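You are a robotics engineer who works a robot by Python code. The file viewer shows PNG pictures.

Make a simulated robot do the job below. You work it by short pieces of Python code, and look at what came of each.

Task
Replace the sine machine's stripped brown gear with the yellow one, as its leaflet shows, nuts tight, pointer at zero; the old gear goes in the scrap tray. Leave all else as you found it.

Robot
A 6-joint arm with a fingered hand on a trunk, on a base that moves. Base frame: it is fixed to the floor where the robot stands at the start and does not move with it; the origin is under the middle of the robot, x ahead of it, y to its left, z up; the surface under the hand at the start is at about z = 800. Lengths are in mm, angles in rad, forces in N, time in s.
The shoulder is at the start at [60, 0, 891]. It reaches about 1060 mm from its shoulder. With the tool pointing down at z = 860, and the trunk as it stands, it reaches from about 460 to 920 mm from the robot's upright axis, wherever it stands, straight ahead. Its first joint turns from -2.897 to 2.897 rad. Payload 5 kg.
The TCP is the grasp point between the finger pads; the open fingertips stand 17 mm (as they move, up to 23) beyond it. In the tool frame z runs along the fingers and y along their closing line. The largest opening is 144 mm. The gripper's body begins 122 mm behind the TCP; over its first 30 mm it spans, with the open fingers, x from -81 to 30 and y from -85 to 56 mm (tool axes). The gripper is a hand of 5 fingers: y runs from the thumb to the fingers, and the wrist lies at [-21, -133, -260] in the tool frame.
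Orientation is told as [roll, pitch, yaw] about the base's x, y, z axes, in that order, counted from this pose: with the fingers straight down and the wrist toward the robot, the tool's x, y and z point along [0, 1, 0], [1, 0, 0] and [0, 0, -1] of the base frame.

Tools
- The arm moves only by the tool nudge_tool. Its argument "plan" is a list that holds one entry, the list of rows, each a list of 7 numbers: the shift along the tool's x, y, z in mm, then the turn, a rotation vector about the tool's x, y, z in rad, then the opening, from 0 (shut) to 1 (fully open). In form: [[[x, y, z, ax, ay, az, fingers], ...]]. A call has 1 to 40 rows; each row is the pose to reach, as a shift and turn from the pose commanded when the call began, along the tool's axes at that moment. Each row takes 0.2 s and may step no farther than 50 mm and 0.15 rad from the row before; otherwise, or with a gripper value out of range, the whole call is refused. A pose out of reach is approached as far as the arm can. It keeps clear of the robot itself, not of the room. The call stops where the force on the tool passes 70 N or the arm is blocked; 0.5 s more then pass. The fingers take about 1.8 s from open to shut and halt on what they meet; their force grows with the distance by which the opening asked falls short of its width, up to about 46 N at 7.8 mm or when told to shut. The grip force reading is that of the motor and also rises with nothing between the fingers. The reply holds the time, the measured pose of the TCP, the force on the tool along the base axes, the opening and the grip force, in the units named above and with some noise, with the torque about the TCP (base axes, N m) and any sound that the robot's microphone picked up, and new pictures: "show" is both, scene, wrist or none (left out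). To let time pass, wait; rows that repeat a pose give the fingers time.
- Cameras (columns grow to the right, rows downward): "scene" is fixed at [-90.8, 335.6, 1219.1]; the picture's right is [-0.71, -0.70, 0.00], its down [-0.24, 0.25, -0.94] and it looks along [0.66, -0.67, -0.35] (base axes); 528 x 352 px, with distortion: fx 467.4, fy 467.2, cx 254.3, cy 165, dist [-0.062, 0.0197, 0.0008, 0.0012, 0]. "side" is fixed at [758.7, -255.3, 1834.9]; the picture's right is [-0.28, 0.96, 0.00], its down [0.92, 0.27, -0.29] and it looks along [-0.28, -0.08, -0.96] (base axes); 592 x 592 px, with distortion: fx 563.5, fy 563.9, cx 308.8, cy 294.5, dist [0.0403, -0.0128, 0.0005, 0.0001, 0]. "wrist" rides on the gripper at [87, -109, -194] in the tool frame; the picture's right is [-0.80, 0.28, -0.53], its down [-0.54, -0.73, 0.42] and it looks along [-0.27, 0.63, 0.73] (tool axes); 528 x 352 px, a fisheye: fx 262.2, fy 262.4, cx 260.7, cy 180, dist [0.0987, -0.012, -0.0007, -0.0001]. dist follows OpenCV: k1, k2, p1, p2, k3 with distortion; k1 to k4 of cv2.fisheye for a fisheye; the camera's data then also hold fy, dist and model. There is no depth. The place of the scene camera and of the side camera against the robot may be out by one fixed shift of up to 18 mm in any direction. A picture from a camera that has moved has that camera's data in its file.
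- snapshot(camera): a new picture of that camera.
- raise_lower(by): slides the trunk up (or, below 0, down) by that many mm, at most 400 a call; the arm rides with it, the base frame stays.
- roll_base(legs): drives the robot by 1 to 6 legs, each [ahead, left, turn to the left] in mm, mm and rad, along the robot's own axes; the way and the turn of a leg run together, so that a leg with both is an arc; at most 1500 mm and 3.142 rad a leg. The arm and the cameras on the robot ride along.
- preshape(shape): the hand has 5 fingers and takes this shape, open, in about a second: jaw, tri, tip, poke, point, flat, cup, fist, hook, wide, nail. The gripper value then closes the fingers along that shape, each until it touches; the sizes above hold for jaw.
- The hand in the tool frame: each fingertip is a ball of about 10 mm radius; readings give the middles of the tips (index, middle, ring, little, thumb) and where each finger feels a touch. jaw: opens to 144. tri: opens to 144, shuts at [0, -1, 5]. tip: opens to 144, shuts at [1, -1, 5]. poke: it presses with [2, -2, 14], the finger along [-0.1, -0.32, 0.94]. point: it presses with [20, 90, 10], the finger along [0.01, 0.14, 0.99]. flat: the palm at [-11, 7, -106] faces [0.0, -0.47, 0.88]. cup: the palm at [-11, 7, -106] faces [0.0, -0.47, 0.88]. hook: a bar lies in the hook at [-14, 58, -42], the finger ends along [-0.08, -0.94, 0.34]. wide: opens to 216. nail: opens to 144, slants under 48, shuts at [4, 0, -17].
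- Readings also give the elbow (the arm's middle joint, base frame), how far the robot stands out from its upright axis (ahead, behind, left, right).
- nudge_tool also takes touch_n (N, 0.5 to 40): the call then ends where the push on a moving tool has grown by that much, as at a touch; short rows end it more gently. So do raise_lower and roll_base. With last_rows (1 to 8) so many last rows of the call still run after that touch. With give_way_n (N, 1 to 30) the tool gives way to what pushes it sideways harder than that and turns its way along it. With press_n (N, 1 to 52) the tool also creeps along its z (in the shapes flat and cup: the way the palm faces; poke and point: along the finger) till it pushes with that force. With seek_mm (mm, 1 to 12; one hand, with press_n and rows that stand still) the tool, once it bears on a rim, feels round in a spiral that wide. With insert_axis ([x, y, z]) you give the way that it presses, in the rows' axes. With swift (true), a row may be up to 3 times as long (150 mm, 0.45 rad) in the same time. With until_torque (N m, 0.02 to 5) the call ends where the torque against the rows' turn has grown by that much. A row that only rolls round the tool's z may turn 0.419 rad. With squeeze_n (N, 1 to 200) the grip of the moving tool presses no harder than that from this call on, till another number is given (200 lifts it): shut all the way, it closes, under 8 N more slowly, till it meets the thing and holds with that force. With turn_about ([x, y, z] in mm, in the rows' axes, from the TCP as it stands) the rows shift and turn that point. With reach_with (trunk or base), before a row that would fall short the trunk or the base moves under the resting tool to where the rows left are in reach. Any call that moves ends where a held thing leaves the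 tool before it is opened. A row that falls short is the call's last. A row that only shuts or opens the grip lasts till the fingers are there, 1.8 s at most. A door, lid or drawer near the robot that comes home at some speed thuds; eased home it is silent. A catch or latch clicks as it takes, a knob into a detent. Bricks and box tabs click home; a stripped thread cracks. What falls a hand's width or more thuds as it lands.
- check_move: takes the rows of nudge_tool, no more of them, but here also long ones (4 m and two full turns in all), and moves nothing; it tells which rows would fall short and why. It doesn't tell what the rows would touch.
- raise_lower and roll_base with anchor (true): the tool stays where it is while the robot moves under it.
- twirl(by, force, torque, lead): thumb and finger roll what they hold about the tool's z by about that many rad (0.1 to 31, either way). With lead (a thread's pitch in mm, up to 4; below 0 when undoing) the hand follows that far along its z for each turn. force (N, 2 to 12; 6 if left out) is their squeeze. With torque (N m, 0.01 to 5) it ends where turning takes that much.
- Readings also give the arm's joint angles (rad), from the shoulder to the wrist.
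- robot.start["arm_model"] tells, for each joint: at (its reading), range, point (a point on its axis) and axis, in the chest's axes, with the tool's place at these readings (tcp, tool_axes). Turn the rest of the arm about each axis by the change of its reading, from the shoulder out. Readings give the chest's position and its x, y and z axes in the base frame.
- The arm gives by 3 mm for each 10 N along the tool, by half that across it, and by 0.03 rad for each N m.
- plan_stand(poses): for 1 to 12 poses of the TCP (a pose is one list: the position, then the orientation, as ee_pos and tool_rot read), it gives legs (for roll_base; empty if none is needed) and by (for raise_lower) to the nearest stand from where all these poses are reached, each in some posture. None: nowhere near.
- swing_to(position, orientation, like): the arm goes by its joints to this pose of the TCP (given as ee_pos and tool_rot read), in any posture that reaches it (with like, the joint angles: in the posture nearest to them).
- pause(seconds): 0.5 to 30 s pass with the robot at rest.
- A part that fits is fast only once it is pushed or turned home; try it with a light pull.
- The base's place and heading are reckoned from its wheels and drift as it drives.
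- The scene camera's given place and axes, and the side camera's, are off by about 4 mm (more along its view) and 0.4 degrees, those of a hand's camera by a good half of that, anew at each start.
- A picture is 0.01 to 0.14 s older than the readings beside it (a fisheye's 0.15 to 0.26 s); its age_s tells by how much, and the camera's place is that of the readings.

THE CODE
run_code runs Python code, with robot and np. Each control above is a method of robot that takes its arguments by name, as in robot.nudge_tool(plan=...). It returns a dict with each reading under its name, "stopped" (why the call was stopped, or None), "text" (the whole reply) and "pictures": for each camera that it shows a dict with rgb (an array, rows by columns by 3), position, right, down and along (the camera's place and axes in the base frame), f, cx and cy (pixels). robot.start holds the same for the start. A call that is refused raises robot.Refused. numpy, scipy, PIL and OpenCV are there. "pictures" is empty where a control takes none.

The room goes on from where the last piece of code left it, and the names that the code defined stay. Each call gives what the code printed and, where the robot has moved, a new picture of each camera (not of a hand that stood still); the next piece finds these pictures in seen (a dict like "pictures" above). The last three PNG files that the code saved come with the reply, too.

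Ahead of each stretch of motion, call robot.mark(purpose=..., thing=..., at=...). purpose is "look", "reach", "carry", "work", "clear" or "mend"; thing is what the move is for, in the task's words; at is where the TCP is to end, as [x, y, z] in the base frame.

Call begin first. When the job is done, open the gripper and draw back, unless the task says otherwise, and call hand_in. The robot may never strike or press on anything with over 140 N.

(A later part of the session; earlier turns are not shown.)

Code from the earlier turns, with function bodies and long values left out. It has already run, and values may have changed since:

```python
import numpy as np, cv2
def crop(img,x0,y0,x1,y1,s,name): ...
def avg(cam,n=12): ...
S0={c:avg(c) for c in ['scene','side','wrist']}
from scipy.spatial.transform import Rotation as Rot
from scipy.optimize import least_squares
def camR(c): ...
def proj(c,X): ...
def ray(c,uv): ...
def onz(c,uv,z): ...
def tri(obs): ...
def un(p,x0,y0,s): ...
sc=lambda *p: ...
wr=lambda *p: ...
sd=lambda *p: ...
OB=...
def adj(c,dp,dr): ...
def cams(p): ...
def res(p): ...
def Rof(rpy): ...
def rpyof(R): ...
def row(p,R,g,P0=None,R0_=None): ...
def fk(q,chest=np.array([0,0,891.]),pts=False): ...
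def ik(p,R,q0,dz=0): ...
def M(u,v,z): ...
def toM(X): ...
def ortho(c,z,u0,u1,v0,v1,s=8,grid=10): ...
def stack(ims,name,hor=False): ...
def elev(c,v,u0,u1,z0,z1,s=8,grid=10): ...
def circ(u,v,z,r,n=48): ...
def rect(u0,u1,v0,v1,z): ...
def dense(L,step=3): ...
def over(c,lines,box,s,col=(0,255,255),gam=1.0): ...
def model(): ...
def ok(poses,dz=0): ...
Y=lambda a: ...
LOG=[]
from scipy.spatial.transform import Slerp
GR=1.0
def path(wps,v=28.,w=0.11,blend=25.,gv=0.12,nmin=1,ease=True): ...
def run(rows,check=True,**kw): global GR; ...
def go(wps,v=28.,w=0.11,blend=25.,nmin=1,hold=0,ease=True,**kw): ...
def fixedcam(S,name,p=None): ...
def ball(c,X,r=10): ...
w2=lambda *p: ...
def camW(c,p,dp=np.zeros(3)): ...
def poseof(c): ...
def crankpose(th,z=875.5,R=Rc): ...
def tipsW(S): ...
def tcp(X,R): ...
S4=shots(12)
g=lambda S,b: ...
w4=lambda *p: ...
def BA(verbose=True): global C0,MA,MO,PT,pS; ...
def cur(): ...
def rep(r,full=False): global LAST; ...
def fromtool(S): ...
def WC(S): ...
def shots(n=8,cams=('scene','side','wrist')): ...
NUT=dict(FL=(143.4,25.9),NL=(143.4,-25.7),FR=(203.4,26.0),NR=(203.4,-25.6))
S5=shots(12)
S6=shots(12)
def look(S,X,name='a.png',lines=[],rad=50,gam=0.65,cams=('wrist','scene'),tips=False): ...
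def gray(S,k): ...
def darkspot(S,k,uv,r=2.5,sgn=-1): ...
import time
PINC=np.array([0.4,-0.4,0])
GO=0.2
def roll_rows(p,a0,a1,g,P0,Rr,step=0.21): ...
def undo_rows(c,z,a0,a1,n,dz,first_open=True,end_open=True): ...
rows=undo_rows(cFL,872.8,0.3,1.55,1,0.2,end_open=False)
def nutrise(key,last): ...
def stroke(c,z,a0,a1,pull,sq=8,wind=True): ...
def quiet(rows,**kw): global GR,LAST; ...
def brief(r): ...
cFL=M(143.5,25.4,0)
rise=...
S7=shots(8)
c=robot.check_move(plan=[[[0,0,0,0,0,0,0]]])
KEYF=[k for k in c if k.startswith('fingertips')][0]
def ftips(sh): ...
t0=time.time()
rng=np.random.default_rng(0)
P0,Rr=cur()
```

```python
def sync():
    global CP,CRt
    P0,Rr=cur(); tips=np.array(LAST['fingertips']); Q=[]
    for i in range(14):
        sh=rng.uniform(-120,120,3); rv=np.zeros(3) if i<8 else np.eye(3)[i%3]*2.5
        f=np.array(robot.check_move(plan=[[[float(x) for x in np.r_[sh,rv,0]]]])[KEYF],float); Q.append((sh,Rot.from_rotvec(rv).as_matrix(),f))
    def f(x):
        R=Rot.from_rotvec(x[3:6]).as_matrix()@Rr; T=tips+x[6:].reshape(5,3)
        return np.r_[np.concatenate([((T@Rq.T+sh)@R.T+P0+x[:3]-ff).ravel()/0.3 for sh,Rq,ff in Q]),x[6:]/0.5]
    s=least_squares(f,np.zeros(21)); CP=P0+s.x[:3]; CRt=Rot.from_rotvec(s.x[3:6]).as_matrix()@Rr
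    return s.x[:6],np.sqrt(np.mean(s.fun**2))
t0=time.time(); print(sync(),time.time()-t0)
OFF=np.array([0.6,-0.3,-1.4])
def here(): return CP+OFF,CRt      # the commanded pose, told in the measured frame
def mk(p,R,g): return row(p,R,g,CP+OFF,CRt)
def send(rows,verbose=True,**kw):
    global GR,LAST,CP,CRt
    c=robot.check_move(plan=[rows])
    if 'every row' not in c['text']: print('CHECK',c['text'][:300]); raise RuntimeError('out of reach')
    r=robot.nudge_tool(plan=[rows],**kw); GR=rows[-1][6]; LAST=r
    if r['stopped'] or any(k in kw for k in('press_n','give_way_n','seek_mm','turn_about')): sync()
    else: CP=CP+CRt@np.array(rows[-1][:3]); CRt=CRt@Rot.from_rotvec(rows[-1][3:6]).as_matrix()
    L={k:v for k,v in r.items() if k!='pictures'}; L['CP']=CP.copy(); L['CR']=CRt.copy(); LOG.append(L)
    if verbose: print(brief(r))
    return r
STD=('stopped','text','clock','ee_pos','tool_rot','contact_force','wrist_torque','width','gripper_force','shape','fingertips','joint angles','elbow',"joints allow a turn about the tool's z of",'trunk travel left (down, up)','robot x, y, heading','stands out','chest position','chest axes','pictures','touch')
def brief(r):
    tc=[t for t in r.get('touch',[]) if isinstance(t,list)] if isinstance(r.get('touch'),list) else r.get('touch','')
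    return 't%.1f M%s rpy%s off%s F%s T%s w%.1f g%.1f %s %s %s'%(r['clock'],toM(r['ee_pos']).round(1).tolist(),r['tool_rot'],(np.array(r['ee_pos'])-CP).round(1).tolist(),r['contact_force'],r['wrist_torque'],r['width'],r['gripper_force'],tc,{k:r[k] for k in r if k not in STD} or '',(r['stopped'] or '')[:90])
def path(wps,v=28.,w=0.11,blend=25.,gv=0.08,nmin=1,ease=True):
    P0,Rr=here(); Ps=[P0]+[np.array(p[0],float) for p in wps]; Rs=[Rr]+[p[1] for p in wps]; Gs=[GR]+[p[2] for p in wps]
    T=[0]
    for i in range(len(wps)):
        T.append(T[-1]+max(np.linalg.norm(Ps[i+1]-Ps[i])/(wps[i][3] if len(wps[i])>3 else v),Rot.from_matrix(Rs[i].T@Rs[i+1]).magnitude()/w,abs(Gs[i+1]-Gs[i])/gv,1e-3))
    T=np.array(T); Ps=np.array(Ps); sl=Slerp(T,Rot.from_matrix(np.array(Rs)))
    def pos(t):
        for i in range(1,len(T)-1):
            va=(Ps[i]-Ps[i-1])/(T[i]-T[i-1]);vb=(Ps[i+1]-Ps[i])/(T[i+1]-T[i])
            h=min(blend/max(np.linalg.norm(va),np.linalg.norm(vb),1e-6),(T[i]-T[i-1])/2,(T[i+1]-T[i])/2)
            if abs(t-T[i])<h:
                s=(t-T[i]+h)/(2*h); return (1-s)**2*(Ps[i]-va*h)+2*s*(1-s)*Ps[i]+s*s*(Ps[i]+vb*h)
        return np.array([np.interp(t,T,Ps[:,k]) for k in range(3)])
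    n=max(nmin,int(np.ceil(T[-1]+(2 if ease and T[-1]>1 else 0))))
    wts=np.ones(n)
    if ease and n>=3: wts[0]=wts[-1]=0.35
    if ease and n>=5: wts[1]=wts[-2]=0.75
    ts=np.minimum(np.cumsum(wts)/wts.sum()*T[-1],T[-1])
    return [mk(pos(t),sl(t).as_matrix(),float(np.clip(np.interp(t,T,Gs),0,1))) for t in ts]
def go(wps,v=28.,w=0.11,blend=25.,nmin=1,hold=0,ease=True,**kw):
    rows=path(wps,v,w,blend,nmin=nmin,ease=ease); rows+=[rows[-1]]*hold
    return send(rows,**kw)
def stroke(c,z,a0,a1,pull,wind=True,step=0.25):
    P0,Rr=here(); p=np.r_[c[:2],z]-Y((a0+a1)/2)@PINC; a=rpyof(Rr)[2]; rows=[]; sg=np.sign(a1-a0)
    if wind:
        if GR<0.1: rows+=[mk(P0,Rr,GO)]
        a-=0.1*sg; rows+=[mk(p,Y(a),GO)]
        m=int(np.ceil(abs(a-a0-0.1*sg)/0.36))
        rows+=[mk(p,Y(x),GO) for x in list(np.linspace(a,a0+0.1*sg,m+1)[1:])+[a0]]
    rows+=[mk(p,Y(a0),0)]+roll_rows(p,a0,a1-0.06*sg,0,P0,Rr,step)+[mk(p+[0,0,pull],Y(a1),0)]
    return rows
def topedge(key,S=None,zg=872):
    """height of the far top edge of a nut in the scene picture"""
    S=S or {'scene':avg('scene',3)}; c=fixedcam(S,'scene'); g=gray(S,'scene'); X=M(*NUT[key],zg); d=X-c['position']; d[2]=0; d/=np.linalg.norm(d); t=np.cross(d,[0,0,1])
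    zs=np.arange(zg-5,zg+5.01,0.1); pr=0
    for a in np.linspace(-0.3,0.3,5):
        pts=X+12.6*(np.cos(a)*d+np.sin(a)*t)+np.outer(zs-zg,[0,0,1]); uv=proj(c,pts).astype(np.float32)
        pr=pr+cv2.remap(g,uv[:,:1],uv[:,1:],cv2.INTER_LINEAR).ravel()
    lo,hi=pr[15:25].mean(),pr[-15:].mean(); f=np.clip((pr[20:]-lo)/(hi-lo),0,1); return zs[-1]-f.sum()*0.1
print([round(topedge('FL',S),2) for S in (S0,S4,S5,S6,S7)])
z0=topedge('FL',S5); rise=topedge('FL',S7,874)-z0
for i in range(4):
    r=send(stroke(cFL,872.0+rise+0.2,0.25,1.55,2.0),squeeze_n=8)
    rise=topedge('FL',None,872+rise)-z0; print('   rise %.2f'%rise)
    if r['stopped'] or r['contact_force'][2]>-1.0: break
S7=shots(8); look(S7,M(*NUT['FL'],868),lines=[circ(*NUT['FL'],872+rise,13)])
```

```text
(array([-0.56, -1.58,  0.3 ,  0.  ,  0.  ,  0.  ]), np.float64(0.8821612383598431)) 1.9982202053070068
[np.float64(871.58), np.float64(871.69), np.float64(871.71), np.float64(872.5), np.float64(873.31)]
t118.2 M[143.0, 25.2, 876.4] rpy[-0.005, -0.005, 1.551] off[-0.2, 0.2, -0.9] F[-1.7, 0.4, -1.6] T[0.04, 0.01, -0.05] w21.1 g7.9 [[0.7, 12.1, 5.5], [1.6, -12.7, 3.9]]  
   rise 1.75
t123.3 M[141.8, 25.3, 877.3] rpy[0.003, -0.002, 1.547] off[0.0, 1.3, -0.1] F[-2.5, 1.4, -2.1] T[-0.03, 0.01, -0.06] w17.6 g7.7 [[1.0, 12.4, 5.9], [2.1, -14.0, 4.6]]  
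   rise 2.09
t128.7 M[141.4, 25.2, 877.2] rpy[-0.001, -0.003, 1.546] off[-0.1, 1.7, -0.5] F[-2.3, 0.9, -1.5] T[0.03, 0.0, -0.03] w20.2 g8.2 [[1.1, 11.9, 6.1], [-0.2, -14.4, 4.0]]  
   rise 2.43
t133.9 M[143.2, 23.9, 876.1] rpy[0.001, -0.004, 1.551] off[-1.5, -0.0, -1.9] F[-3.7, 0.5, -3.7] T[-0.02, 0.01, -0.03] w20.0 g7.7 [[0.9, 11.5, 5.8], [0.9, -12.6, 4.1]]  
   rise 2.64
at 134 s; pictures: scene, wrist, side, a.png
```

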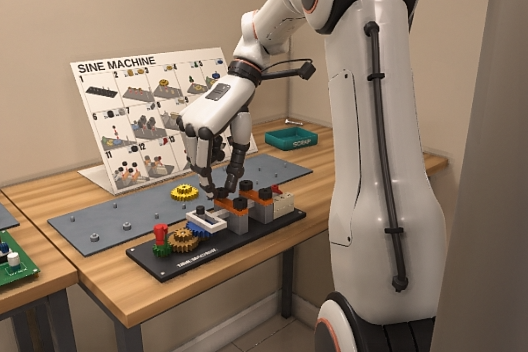

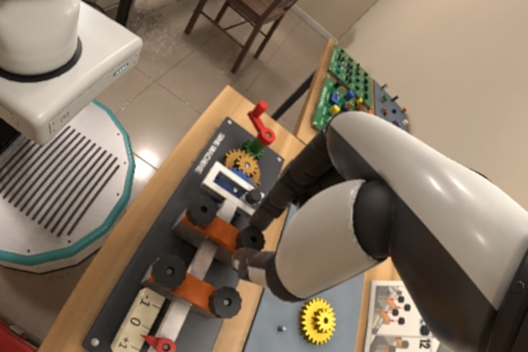

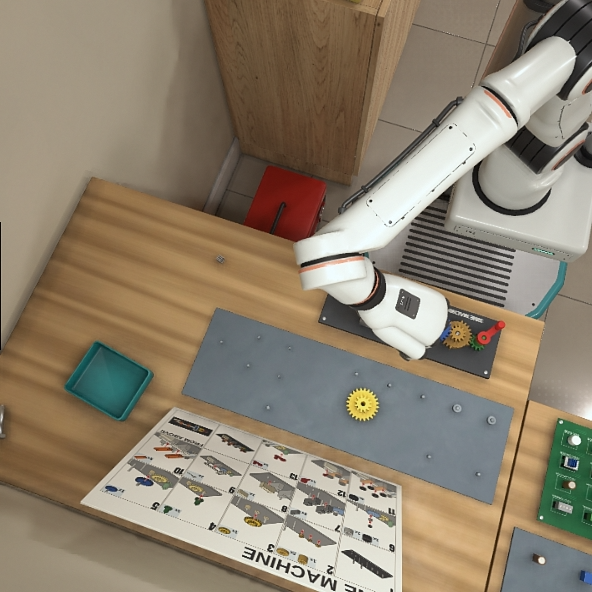

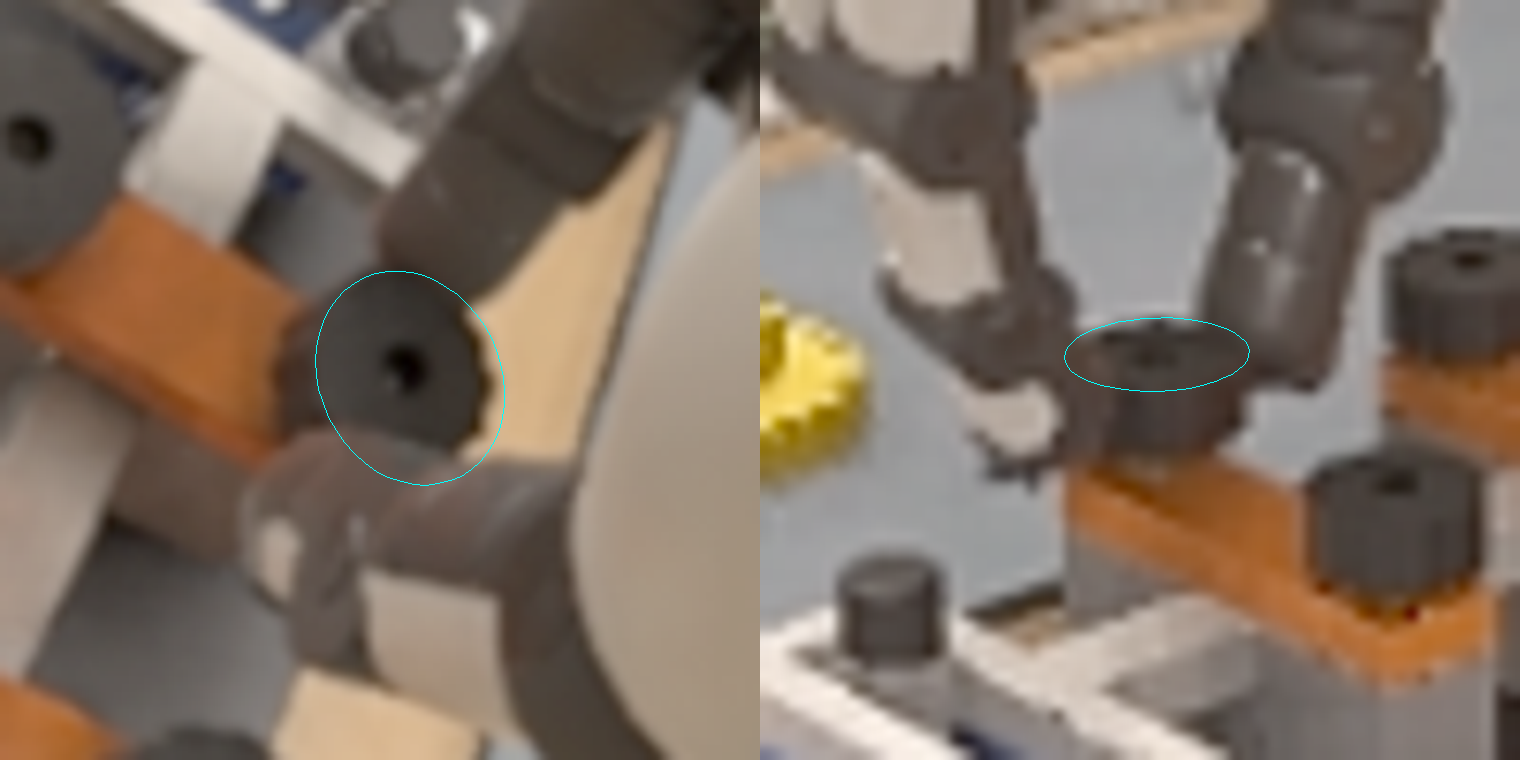

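```python
nst=9
for i in range(8):
    r=send(stroke(cFL,871.6+rise+0.2,0.15,1.55,2.2),squeeze_n=8); nst+=1
    rise=topedge('FL',None,872+rise)-z0; print('   n',nst,'rise %.2f'%rise)
    if r['stopped'] or r['contact_force'][2]>-1.0: break
S7=shots(8); look(S7,M(*NUT['FL'],868),lines=[circ(*NUT['FL'],872+rise,13)])
```

```text
t139.9 M[143.2, 24.2, 876.0] rpy[-0.003, -0.001, 1.546] off[-1.2, 0.0, -2.0] F[-1.8, -0.9, -2.7] T[0.04, 0.01, -0.02] w18.1 g7.6 [[2.8, 11.3, 5.8], [-0.4, -13.6, 3.8]]  
   n 10 rise 2.95
t145.2 M[143.3, 24.1, 876.3] rpy[0.0, -0.002, 1.554] off[-1.3, -0.1, -2.0] F[-2.7, 1.3, -2.1] T[-0.02, 0.05, 0.0] w22.0 g7.9 [[-0.7, 12.4, 5.1], [0.9, -13.5, 4.2]]  
   n 11 rise 3.22
t150.5 M[142.8, 25.0, 878.1] rpy[0.001, -0.003, 1.548] off[-0.4, 0.4, -0.5] F[-2.7, 2.1, -2.6] T[-0.02, 0.0, -0.01] w21.6 g7.7 [[1.4, 11.9, 4.8], [-0.8, -14.0, 4.2]]  
   n 12 rise 3.40
t156.3 M[143.0, 24.5, 877.6] rpy[-0.007, -0.004, 1.547] off[-0.9, 0.2, -1.2] F[-2.7, 0.7, -2.7] T[-0.01, 0.05, -0.02] w19.7 g7.6 [[-0.1, 12.0, 6.1], [2.4, -13.1, 3.4]]  
   n 13 rise 3.46
t161.7 M[142.5, 24.9, 877.6] rpy[-0.007, -0.002, 1.551] off[-0.5, 0.7, -1.3] F[-2.8, 0.9, -3.7] T[0.02, 0.0, -0.02] w18.5 g8.2 [[2.3, 11.7, 5.7], [0.6, -13.6, 4.1]]  
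   n 14 rise 3.60
t167.7 M[142.5, 25.2, 877.9] rpy[-0.005, -0.002, 1.549] off[-0.2, 0.7, -1.1] F[-1.6, 0.7, -2.6] T[0.01, -0.01, -0.01] w22.2 g8.0 [[0.6, 11.9, 4.7], [1.7, -13.4, 4.1]]  
   n 15 rise 3.91
t173.2 M[142.5, 25.2, 878.5] rpy[-0.003, -0.005, 1.549] off[-0.2, 0.7, -0.8] F[-2.5, 0.9, -4.0] T[0.01, -0.08, -0.01] w16.4 g7.9 [[1.9, 12.3, 6.3], [-0.3, -14.2, 5.0]]  
   n 16 rise 4.20
t179.4 M[143.0, 25.0, 879.9] rpy[0.0, 0.003, 1.552] off[-0.4, 0.2, 0.3] F[-2.9, 1.0, 1.1] T[-0.01, 0.04, -0.01] w20.8 g8.1 [[0.3, 13.4, 6.3], [2.0, -12.8, 4.1]]  
   n 17 rise 5.55
at 179 s; pictures: scene, wrist, side, a.png
```

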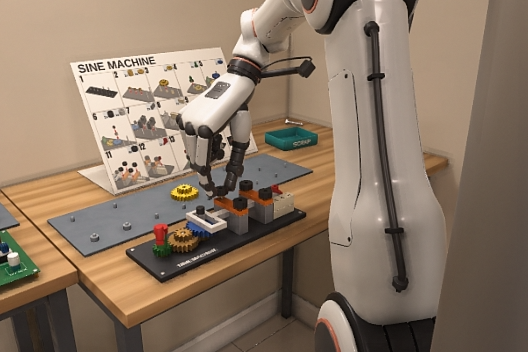

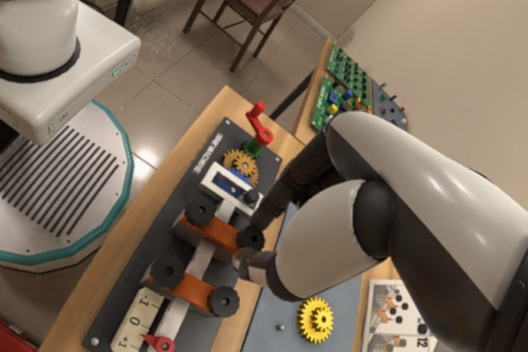

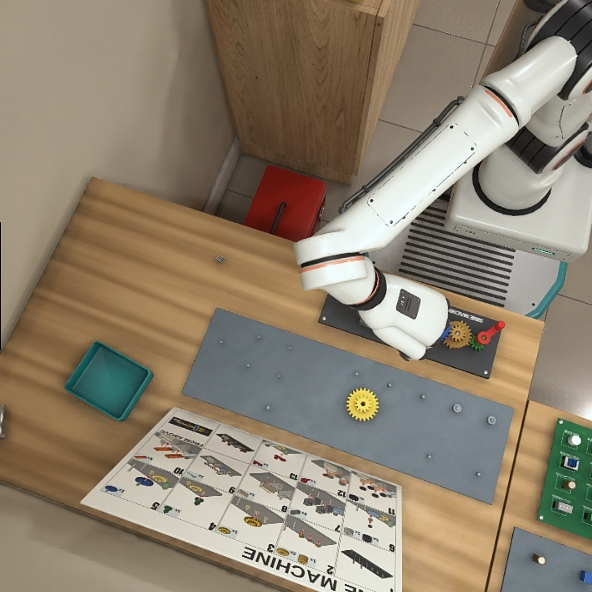

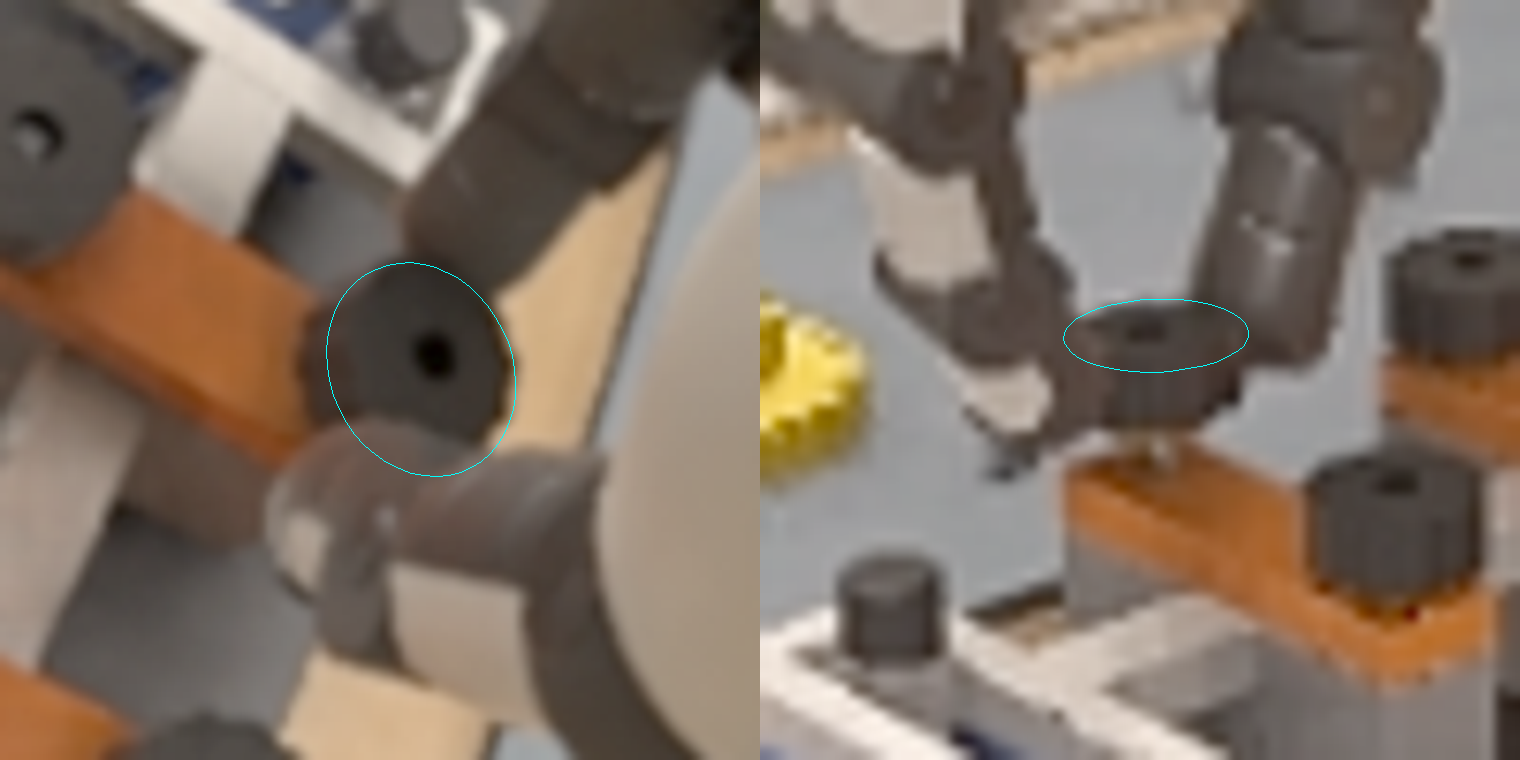

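```python
REF={'FL':shots(12)}
PARK=dict(FL=(92,165),NL=(232,140),FR=(292,200),NR=(405,200))
Rp=Y(0.8)
P0,Rr=here()
robot.mark(purpose='carry',thing='nut (far left)',at=M(*PARK['FL'],823).tolist())
go([(P0+[-0.8,0.2,3],Rr,0,3),(P0+[-0.8,0.2,24],Rr,0,8),(M(105,130,896),Y(1.0),0),(M(*PARK['FL'],865),Rp,0),(M(*PARK['FL'],833),Rp,0,15)],blend=12,hold=1)
S8=shots(10)
look(S8,M(*PARK['FL'],825),lines=[circ(*PARK['FL'],808,13),circ(*PARK['FL'],cur()[0][2]-2.6,13)])
```

```text
t183.1 M[90.9, 164.7, 833.2] rpy[0.0, 0.001, 0.803] off[0.3, 0.8, -1.2] F[-0.5, -0.6, 0.0] T[-0.01, -0.01, 0.0] w20.1 g7.8 [[-0.2, 12.3, 6.1], [2.2, -13.7, 4.1]]
at 183 s; pictures: scene, wrist, side, a.png
```

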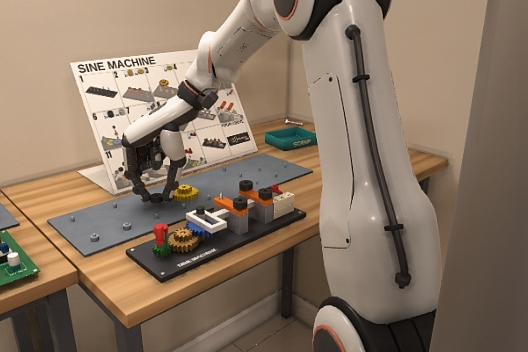

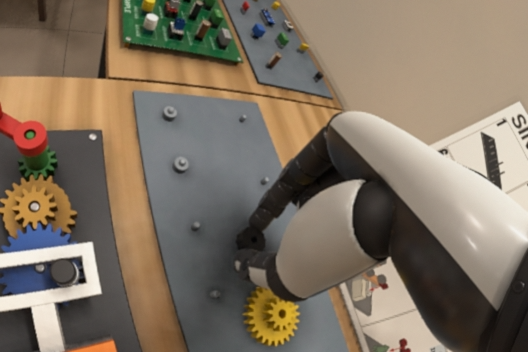

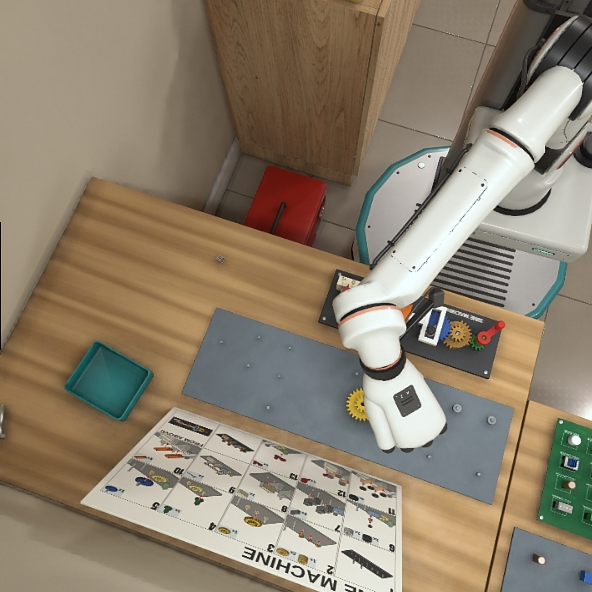

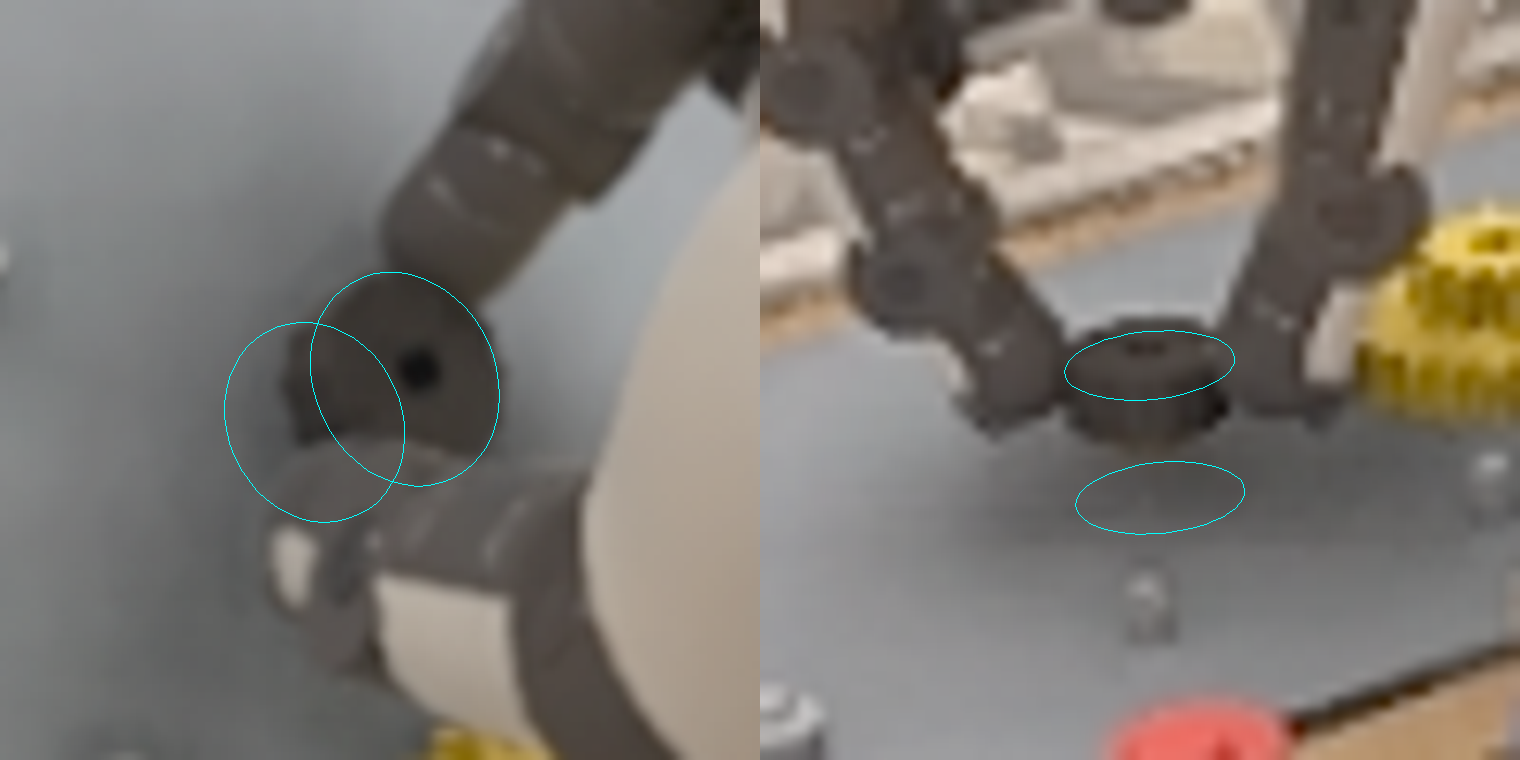

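```python
def down(d,step=1.5,touch=2.0,**kw):
    P0,Rr=here(); n=int(np.ceil(d/step))
    return send([mk(P0-[0,0,d*(i+1)/n],Rr,GR) for i in range(n)],touch_n=touch,**kw)
r=down(18)
S9=shots(10); look(S9,M(*PARK['FL'],818),lines=[circ(*PARK['FL'],808,13)])
print(r['fingertips'])
```

```text
t185.3 M[91.9, 164.8, 824.5] rpy[0.0, 0.001, 0.803] off[0.3, -0.2, -0.1] F[-0.3, 0.0, 0.4] T[0.0, 0.06, 0.03] w18.9 g8.0 [[0.2, 11.7, 6.0], [1.5, -13.3, 4.9]] {'stopped in row 8': "the force on the tool changed by as much as was asked; the commanded pose now lies on the row's line, as far along as the tool got"} stopped in row 8: the force on the tool changed by as much as was asked; the commanded pos
[[0.9, 19.1, 6.3], [-11.9, -2.6, -83.9], [-35.7, -6.5, -92.9], [-53.7, -8.2, -100.3], [1.6, -21.7, 4.8]]
at 185 s; pictures: scene, wrist, side, a.png
```

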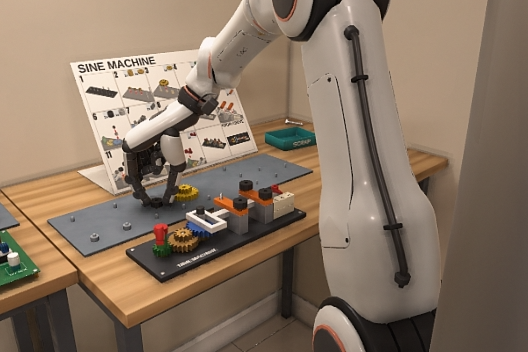

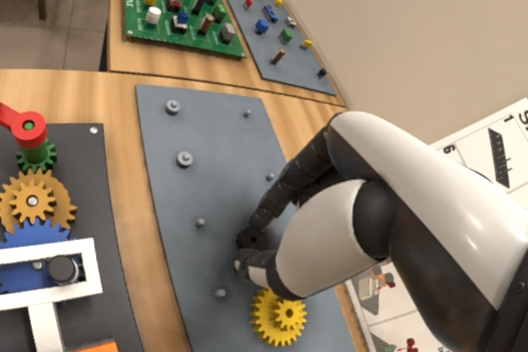

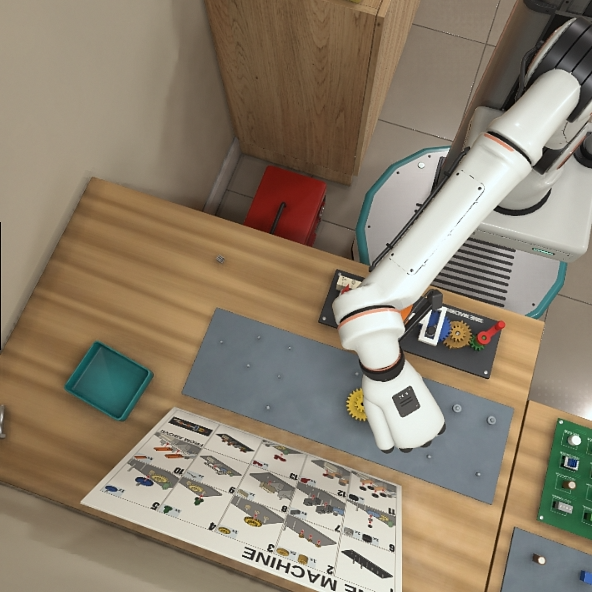

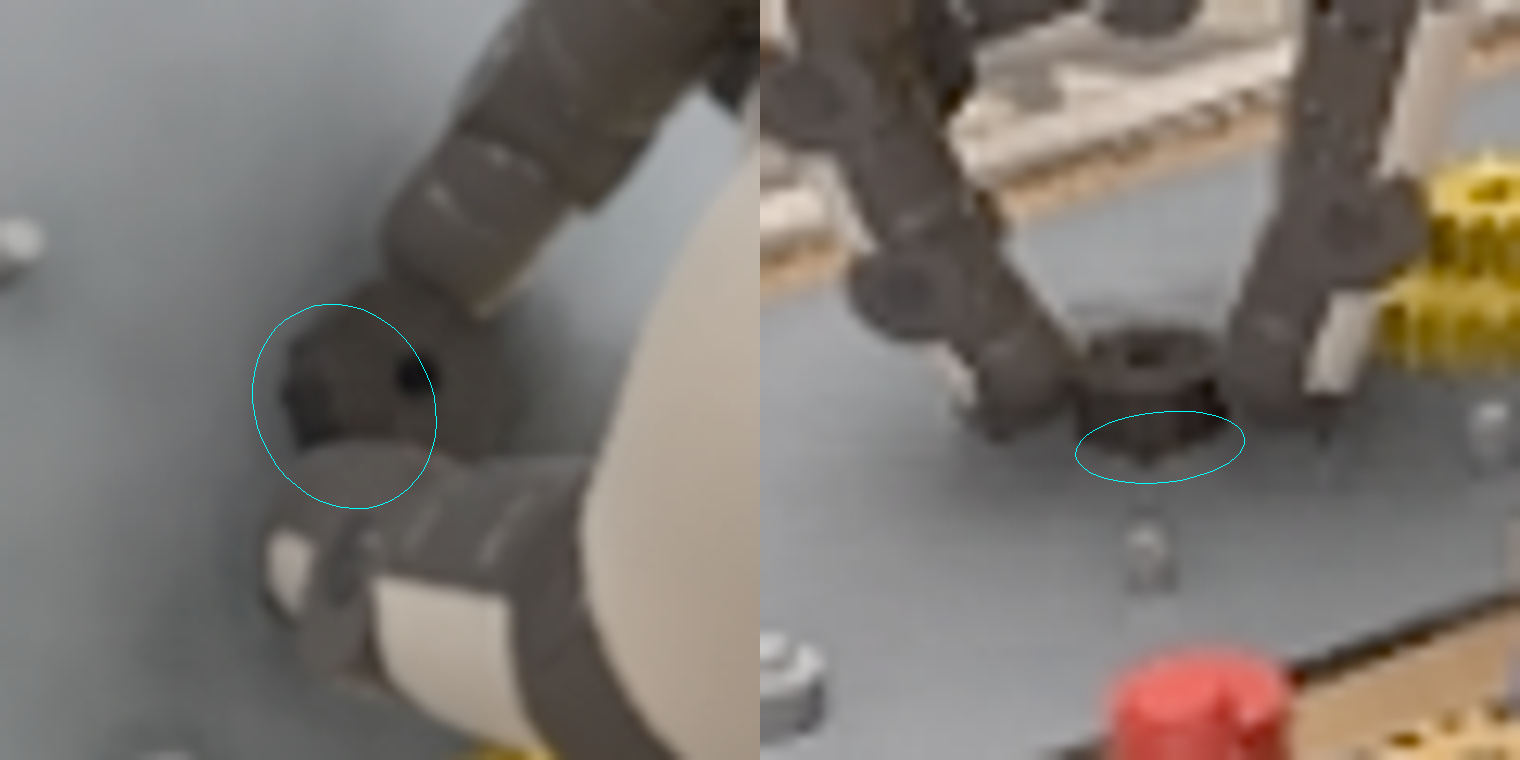

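```python
PLACED={'FL':dict(P=cur()[0],R=cur()[1],S=S9)}
def release_and_go(wps,gopen=None,lift=22,**kw):
    gopen=GO+0.03 if gopen is None else gopen
    P0,Rr=here(); rows=[mk(P0+[0,0,0.3],Rr,gopen)]
    global GR; g=GR; GR=gopen
    rows+=path([(P0+[0,0,lift],Rr,gopen,12)]+wps,blend=15); GR=g
    return send(rows+[rows[-1]]*kw.pop('hold',0),**kw)
robot.mark(purpose='clear',thing='nut (far left)',at=(here()[0]+[0,0,40]).tolist())
P0,Rr=here(); send([mk(P0,Rr,0.23)])
cN={k:M(u+0.0,v-0.6,0) for k,(u,v) in NUT.items()}
pN=lambda k,z,a=0.9:np.r_[cN[k][:2],z]-Y(a)@PINC
robot.mark(purpose='reach',thing='nut (near left)',at=pN('NL',872.5).tolist())
go([(P0+[0,0,30],Rr,0.23,14),(M(115,95,905),Y(0.7),0.23),(pN('NL',905),Y(0.62),0.23),(pN('NL',886),Y(0.62),0.23,10),(pN('NL',872.5),Y(0.62),0.23,6)],blend=15)
robot.mark(purpose='work',thing='nut (near left)',at=pN('NL',879).tolist())
P0,Rr=here(); send([mk(P0,Rr,0)]*2,squeeze_n=14)
for a in (0.70,0.78,0.86,0.94):
    r=send([mk(P0,Y(a),0)]*2)
S10=shots(8); look(S10,M(*NUT['NL'],868),lines=[circ(*NUT['NL'],872,13)])
```

```text
t186.8 M[92.1, 164.9, 824.2] rpy[0.0, 0.001, 0.803] off[0.4, -0.4, -0.4] F[-0.9, -0.2, 0.6] T[-0.02, -0.03, -0.01] w33.2 g0.1  {'mean force': [-0.06, 0.25, 0.27]} 
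t190.3 M[142.5, -26.5, 874.1] rpy[0.001, 0.001, 0.62] off[-0.1, 0.5, 0.2] F[0.7, -0.3, 0.7] T[-0.02, -0.02, 0.0] w33.3 g0.1   
t191.8 M[143.0, -26.2, 874.2] rpy[-0.001, 0.001, 0.62] off[0.2, 0.0, 0.3] F[0.4, -0.8, -0.2] T[-0.02, -0.03, -0.02] w17.8 g14.0 [[1.0, 11.0, 6.5], [0.7, -14.0, 3.7]] {'mean force': [0.21, -0.03, 0.19]} 
t192.7 M[142.9, -26.2, 874.0] rpy[-0.004, -0.002, 0.694] off[0.2, 0.1, 0.1] F[0.0, 0.4, 0.3] T[0.01, -0.02, -0.03] w17.8 g13.7 [[1.2, 10.5, 6.2], [1.6, -14.5, 4.6]]  
t193.4 M[142.9, -25.0, 874.5] rpy[0.002, -0.002, 0.781] off[1.4, 0.0, 0.6] F[0.4, 1.0, 0.6] T[0.02, 0.01, 0.01] w17.6 g14.3 [[1.1, 11.4, 6.2], [2.3, -13.4, 4.6]]  
t193.9 M[142.7, -25.0, 874.6] rpy[0.0, -0.001, 0.856] off[1.4, 0.2, 0.7] F[-0.7, 0.7, 0.8] T[0.01, -0.03, -0.05] w17.3 g13.9 [[1.5, 10.4, 6.5], [1.4, -13.2, 4.5]]  
t194.3 M[142.6, -25.1, 874.7] rpy[-0.001, -0.002, 0.934] off[1.3, 0.3, 0.8] F[-1.2, 2.2, 0.8] T[0.02, 0.03, -0.02] w17.2 g13.7 [[1.0, 11.5, 5.8], [0.6, -13.8, 2.8]]
at 194 s; pictures: scene, wrist, side, a.png
```

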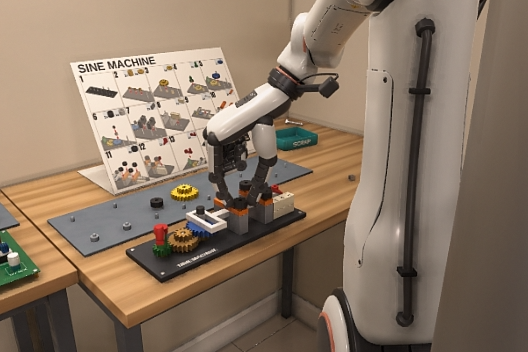

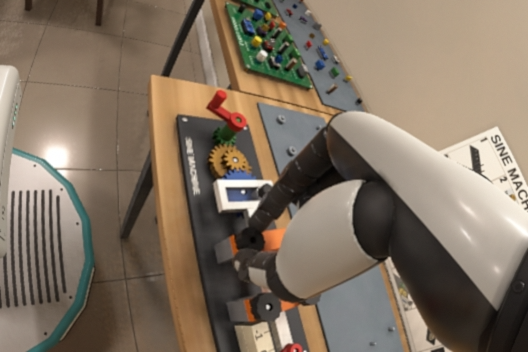

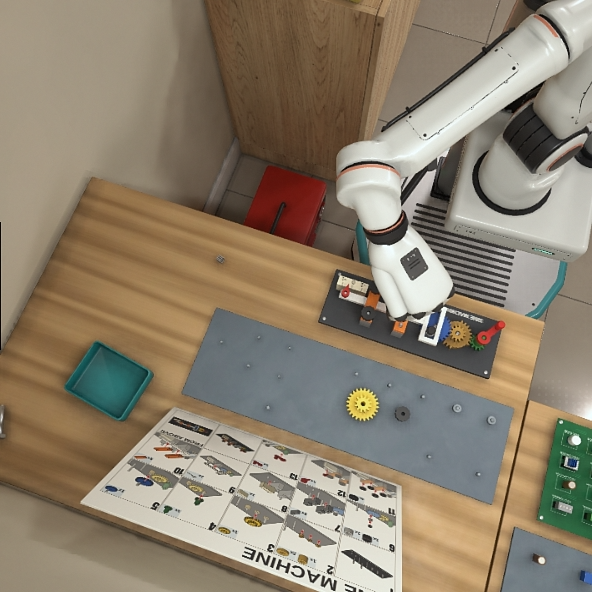

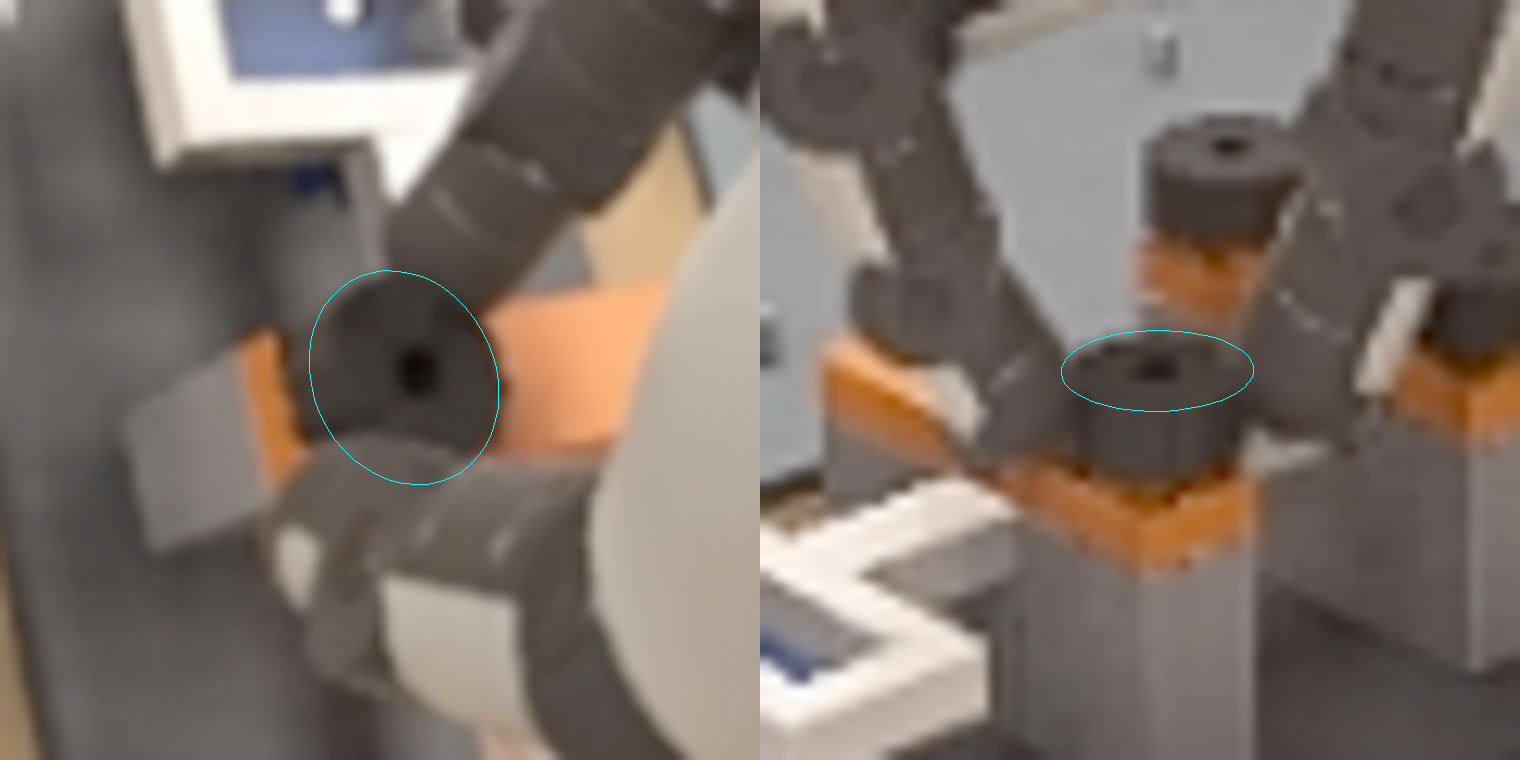

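```python
def adapt(r,k=0.35):
    global OFF
    F=np.array(r['contact_force']); o=np.array(r['ee_pos'])-CP-F*np.array([0.15,0.15,0.3]); OFF=OFF*(1-k)+k*o
ANG={}
def undo(key,a0lo,a0hi,a1=1.55,nmax=40,ztop=872.6,pull_from=24.0):
    for i in range(nmax):
        rise=ANG[key]/6.283; a0=a0hi if rise<2.2 else a0lo; pull=2.4 if ANG[key]+(a1-a0)>pull_from else 0.2
        r=send(stroke(cN[key],ztop+rise-(0.8 if pull>1 else 0),a0,a1,pull),verbose=False,squeeze_n=9); ANG[key]+=a1-a0; adapt(r)
        if pull>1 or i%4==0 or r['stopped'] or len(r.get('touch',[]))==0: print('%.1f'%ANG[key],brief(r))
        if r['stopped']: return False
        if pull>1 and r['contact_force'][2]>-1.0: return True
    return False
OFF=np.array([0.6,0.1,0.0])
P0,Rr=here(); p=pN('NL',873); r=send(roll_rows(p,0.94,1.55,0,P0,Rr,0.22),squeeze_n=9); ANG['NL']=0.93
print(undo('NL',0.25,0.62),OFF)
REF['NL']=S=shots(10); look(S,M(*NUT['NL'],872),lines=[circ(*NUT['NL'],872,13)])
```

```text
t195.5 M[142.6, -25.4, 874.5] rpy[-0.005, -0.005, 1.546] off[1.0, 0.7, 1.5] F[-5.1, 1.7, 1.4] T[0.04, 0.01, -0.03] w18.6 g9.3 [[-0.2, 12.3, 5.4], [0.8, -12.9, 3.7]]  
1.9 t200.6 M[143.7, -27.8, 873.9] rpy[-0.008, -0.007, 1.545] off[-1.4, -0.3, 1.0] F[-1.7, 0.5, -0.6] T[0.05, -0.02, -0.01] w20.9 g9.5 [[1.9, 13.3, 6.5], [0.0, -13.8, 4.4]]  
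5.6 t219.2 M[141.8, -26.1, 873.9] rpy[-0.001, -0.004, 1.551] off[-0.0, 1.3, 0.0] F[0.4, 2.6, -0.2] T[0.07, 0.03, 0.0] w18.2 g8.6 [[2.6, 12.5, 6.0], [1.4, -13.4, 3.7]]  
9.3 t238.0 M[143.6, -26.4, 874.4] rpy[-0.008, 0.0, 1.548] off[-0.6, -0.5, 0.4] F[-2.8, 1.2, 0.2] T[-0.04, -0.03, -0.04] w21.0 g9.4 [[1.4, 11.3, 6.4], [1.4, -13.8, 4.6]]  
13.0 t257.4 M[142.8, -26.3, 875.0] rpy[-0.004, 0.002, 1.546] off[-0.4, 0.4, 0.6] F[-1.6, 1.2, 0.4] T[0.03, 0.02, -0.03] w18.9 g8.9 [[2.1, 12.3, 5.6], [0.1, -12.5, 4.3]]  
17.8 t277.3 M[143.3, -26.9, 876.0] rpy[-0.002, -0.004, 1.548] off[-1.3, 0.1, 0.7] F[-2.5, 3.9, -0.3] T[0.06, -0.01, -0.01] w18.7 g9.2 [[-0.7, 10.5, 6.0], [1.9, -13.8, 4.7]]  
23.1 t300.4 M[141.9, -24.9, 877.2] rpy[-0.001, -0.005, 1.549] off[0.6, 1.7, 0.6] F[-0.9, 3.7, 0.5] T[0.03, 0.03, -0.04] w21.1 g8.6 [[0.1, 11.2, 6.4], [2.1, -14.1, 4.5]]  
24.4 t306.2 M[141.9, -26.0, 875.9] rpy[-0.003, -0.005, 1.549] off[-0.1, 2.1, -2.0] F[-0.6, 4.4, -3.5] T[0.02, 0.02, -0.08] w21.2 g9.3 [[1.7, 11.9, 6.0], [2.8, -13.9, 4.5]]  
25.7 t312.0 M[142.4, -26.0, 877.6] rpy[-0.004, -0.006, 1.552] off[-0.1, 1.8, -0.9] F[-3.1, 2.0, -3.5] T[0.04, 0.04, -0.03] w19.5 g8.9 [[1.0, 12.1, 5.6], [1.3, -12.6, 4.0]]  
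27.0 t317.9 M[142.5, -25.9, 877.6] rpy[0.001, -0.006, 1.55] off[0.0, 2.0, -0.9] F[-0.2, 4.1, -3.0] T[0.01, 0.03, -0.03] w21.2 g8.7 [[0.3, 11.8, 5.4], [1.6, -13.1, 4.4]]  
28.3 t323.7 M[144.3, -25.6, 879.0] rpy[-0.003, -0.004, 1.546] off[0.2, 0.2, 0.4] F[0.1, 3.3, -0.9] T[0.05, -0.01, 0.02] w20.8 g9.1 [[1.5, 11.3, 6.3], [0.9, -14.1, 4.5]]  
True [0.15 0.69 0.17]
at 324 s; pictures: scene, wrist, side, a.png
```

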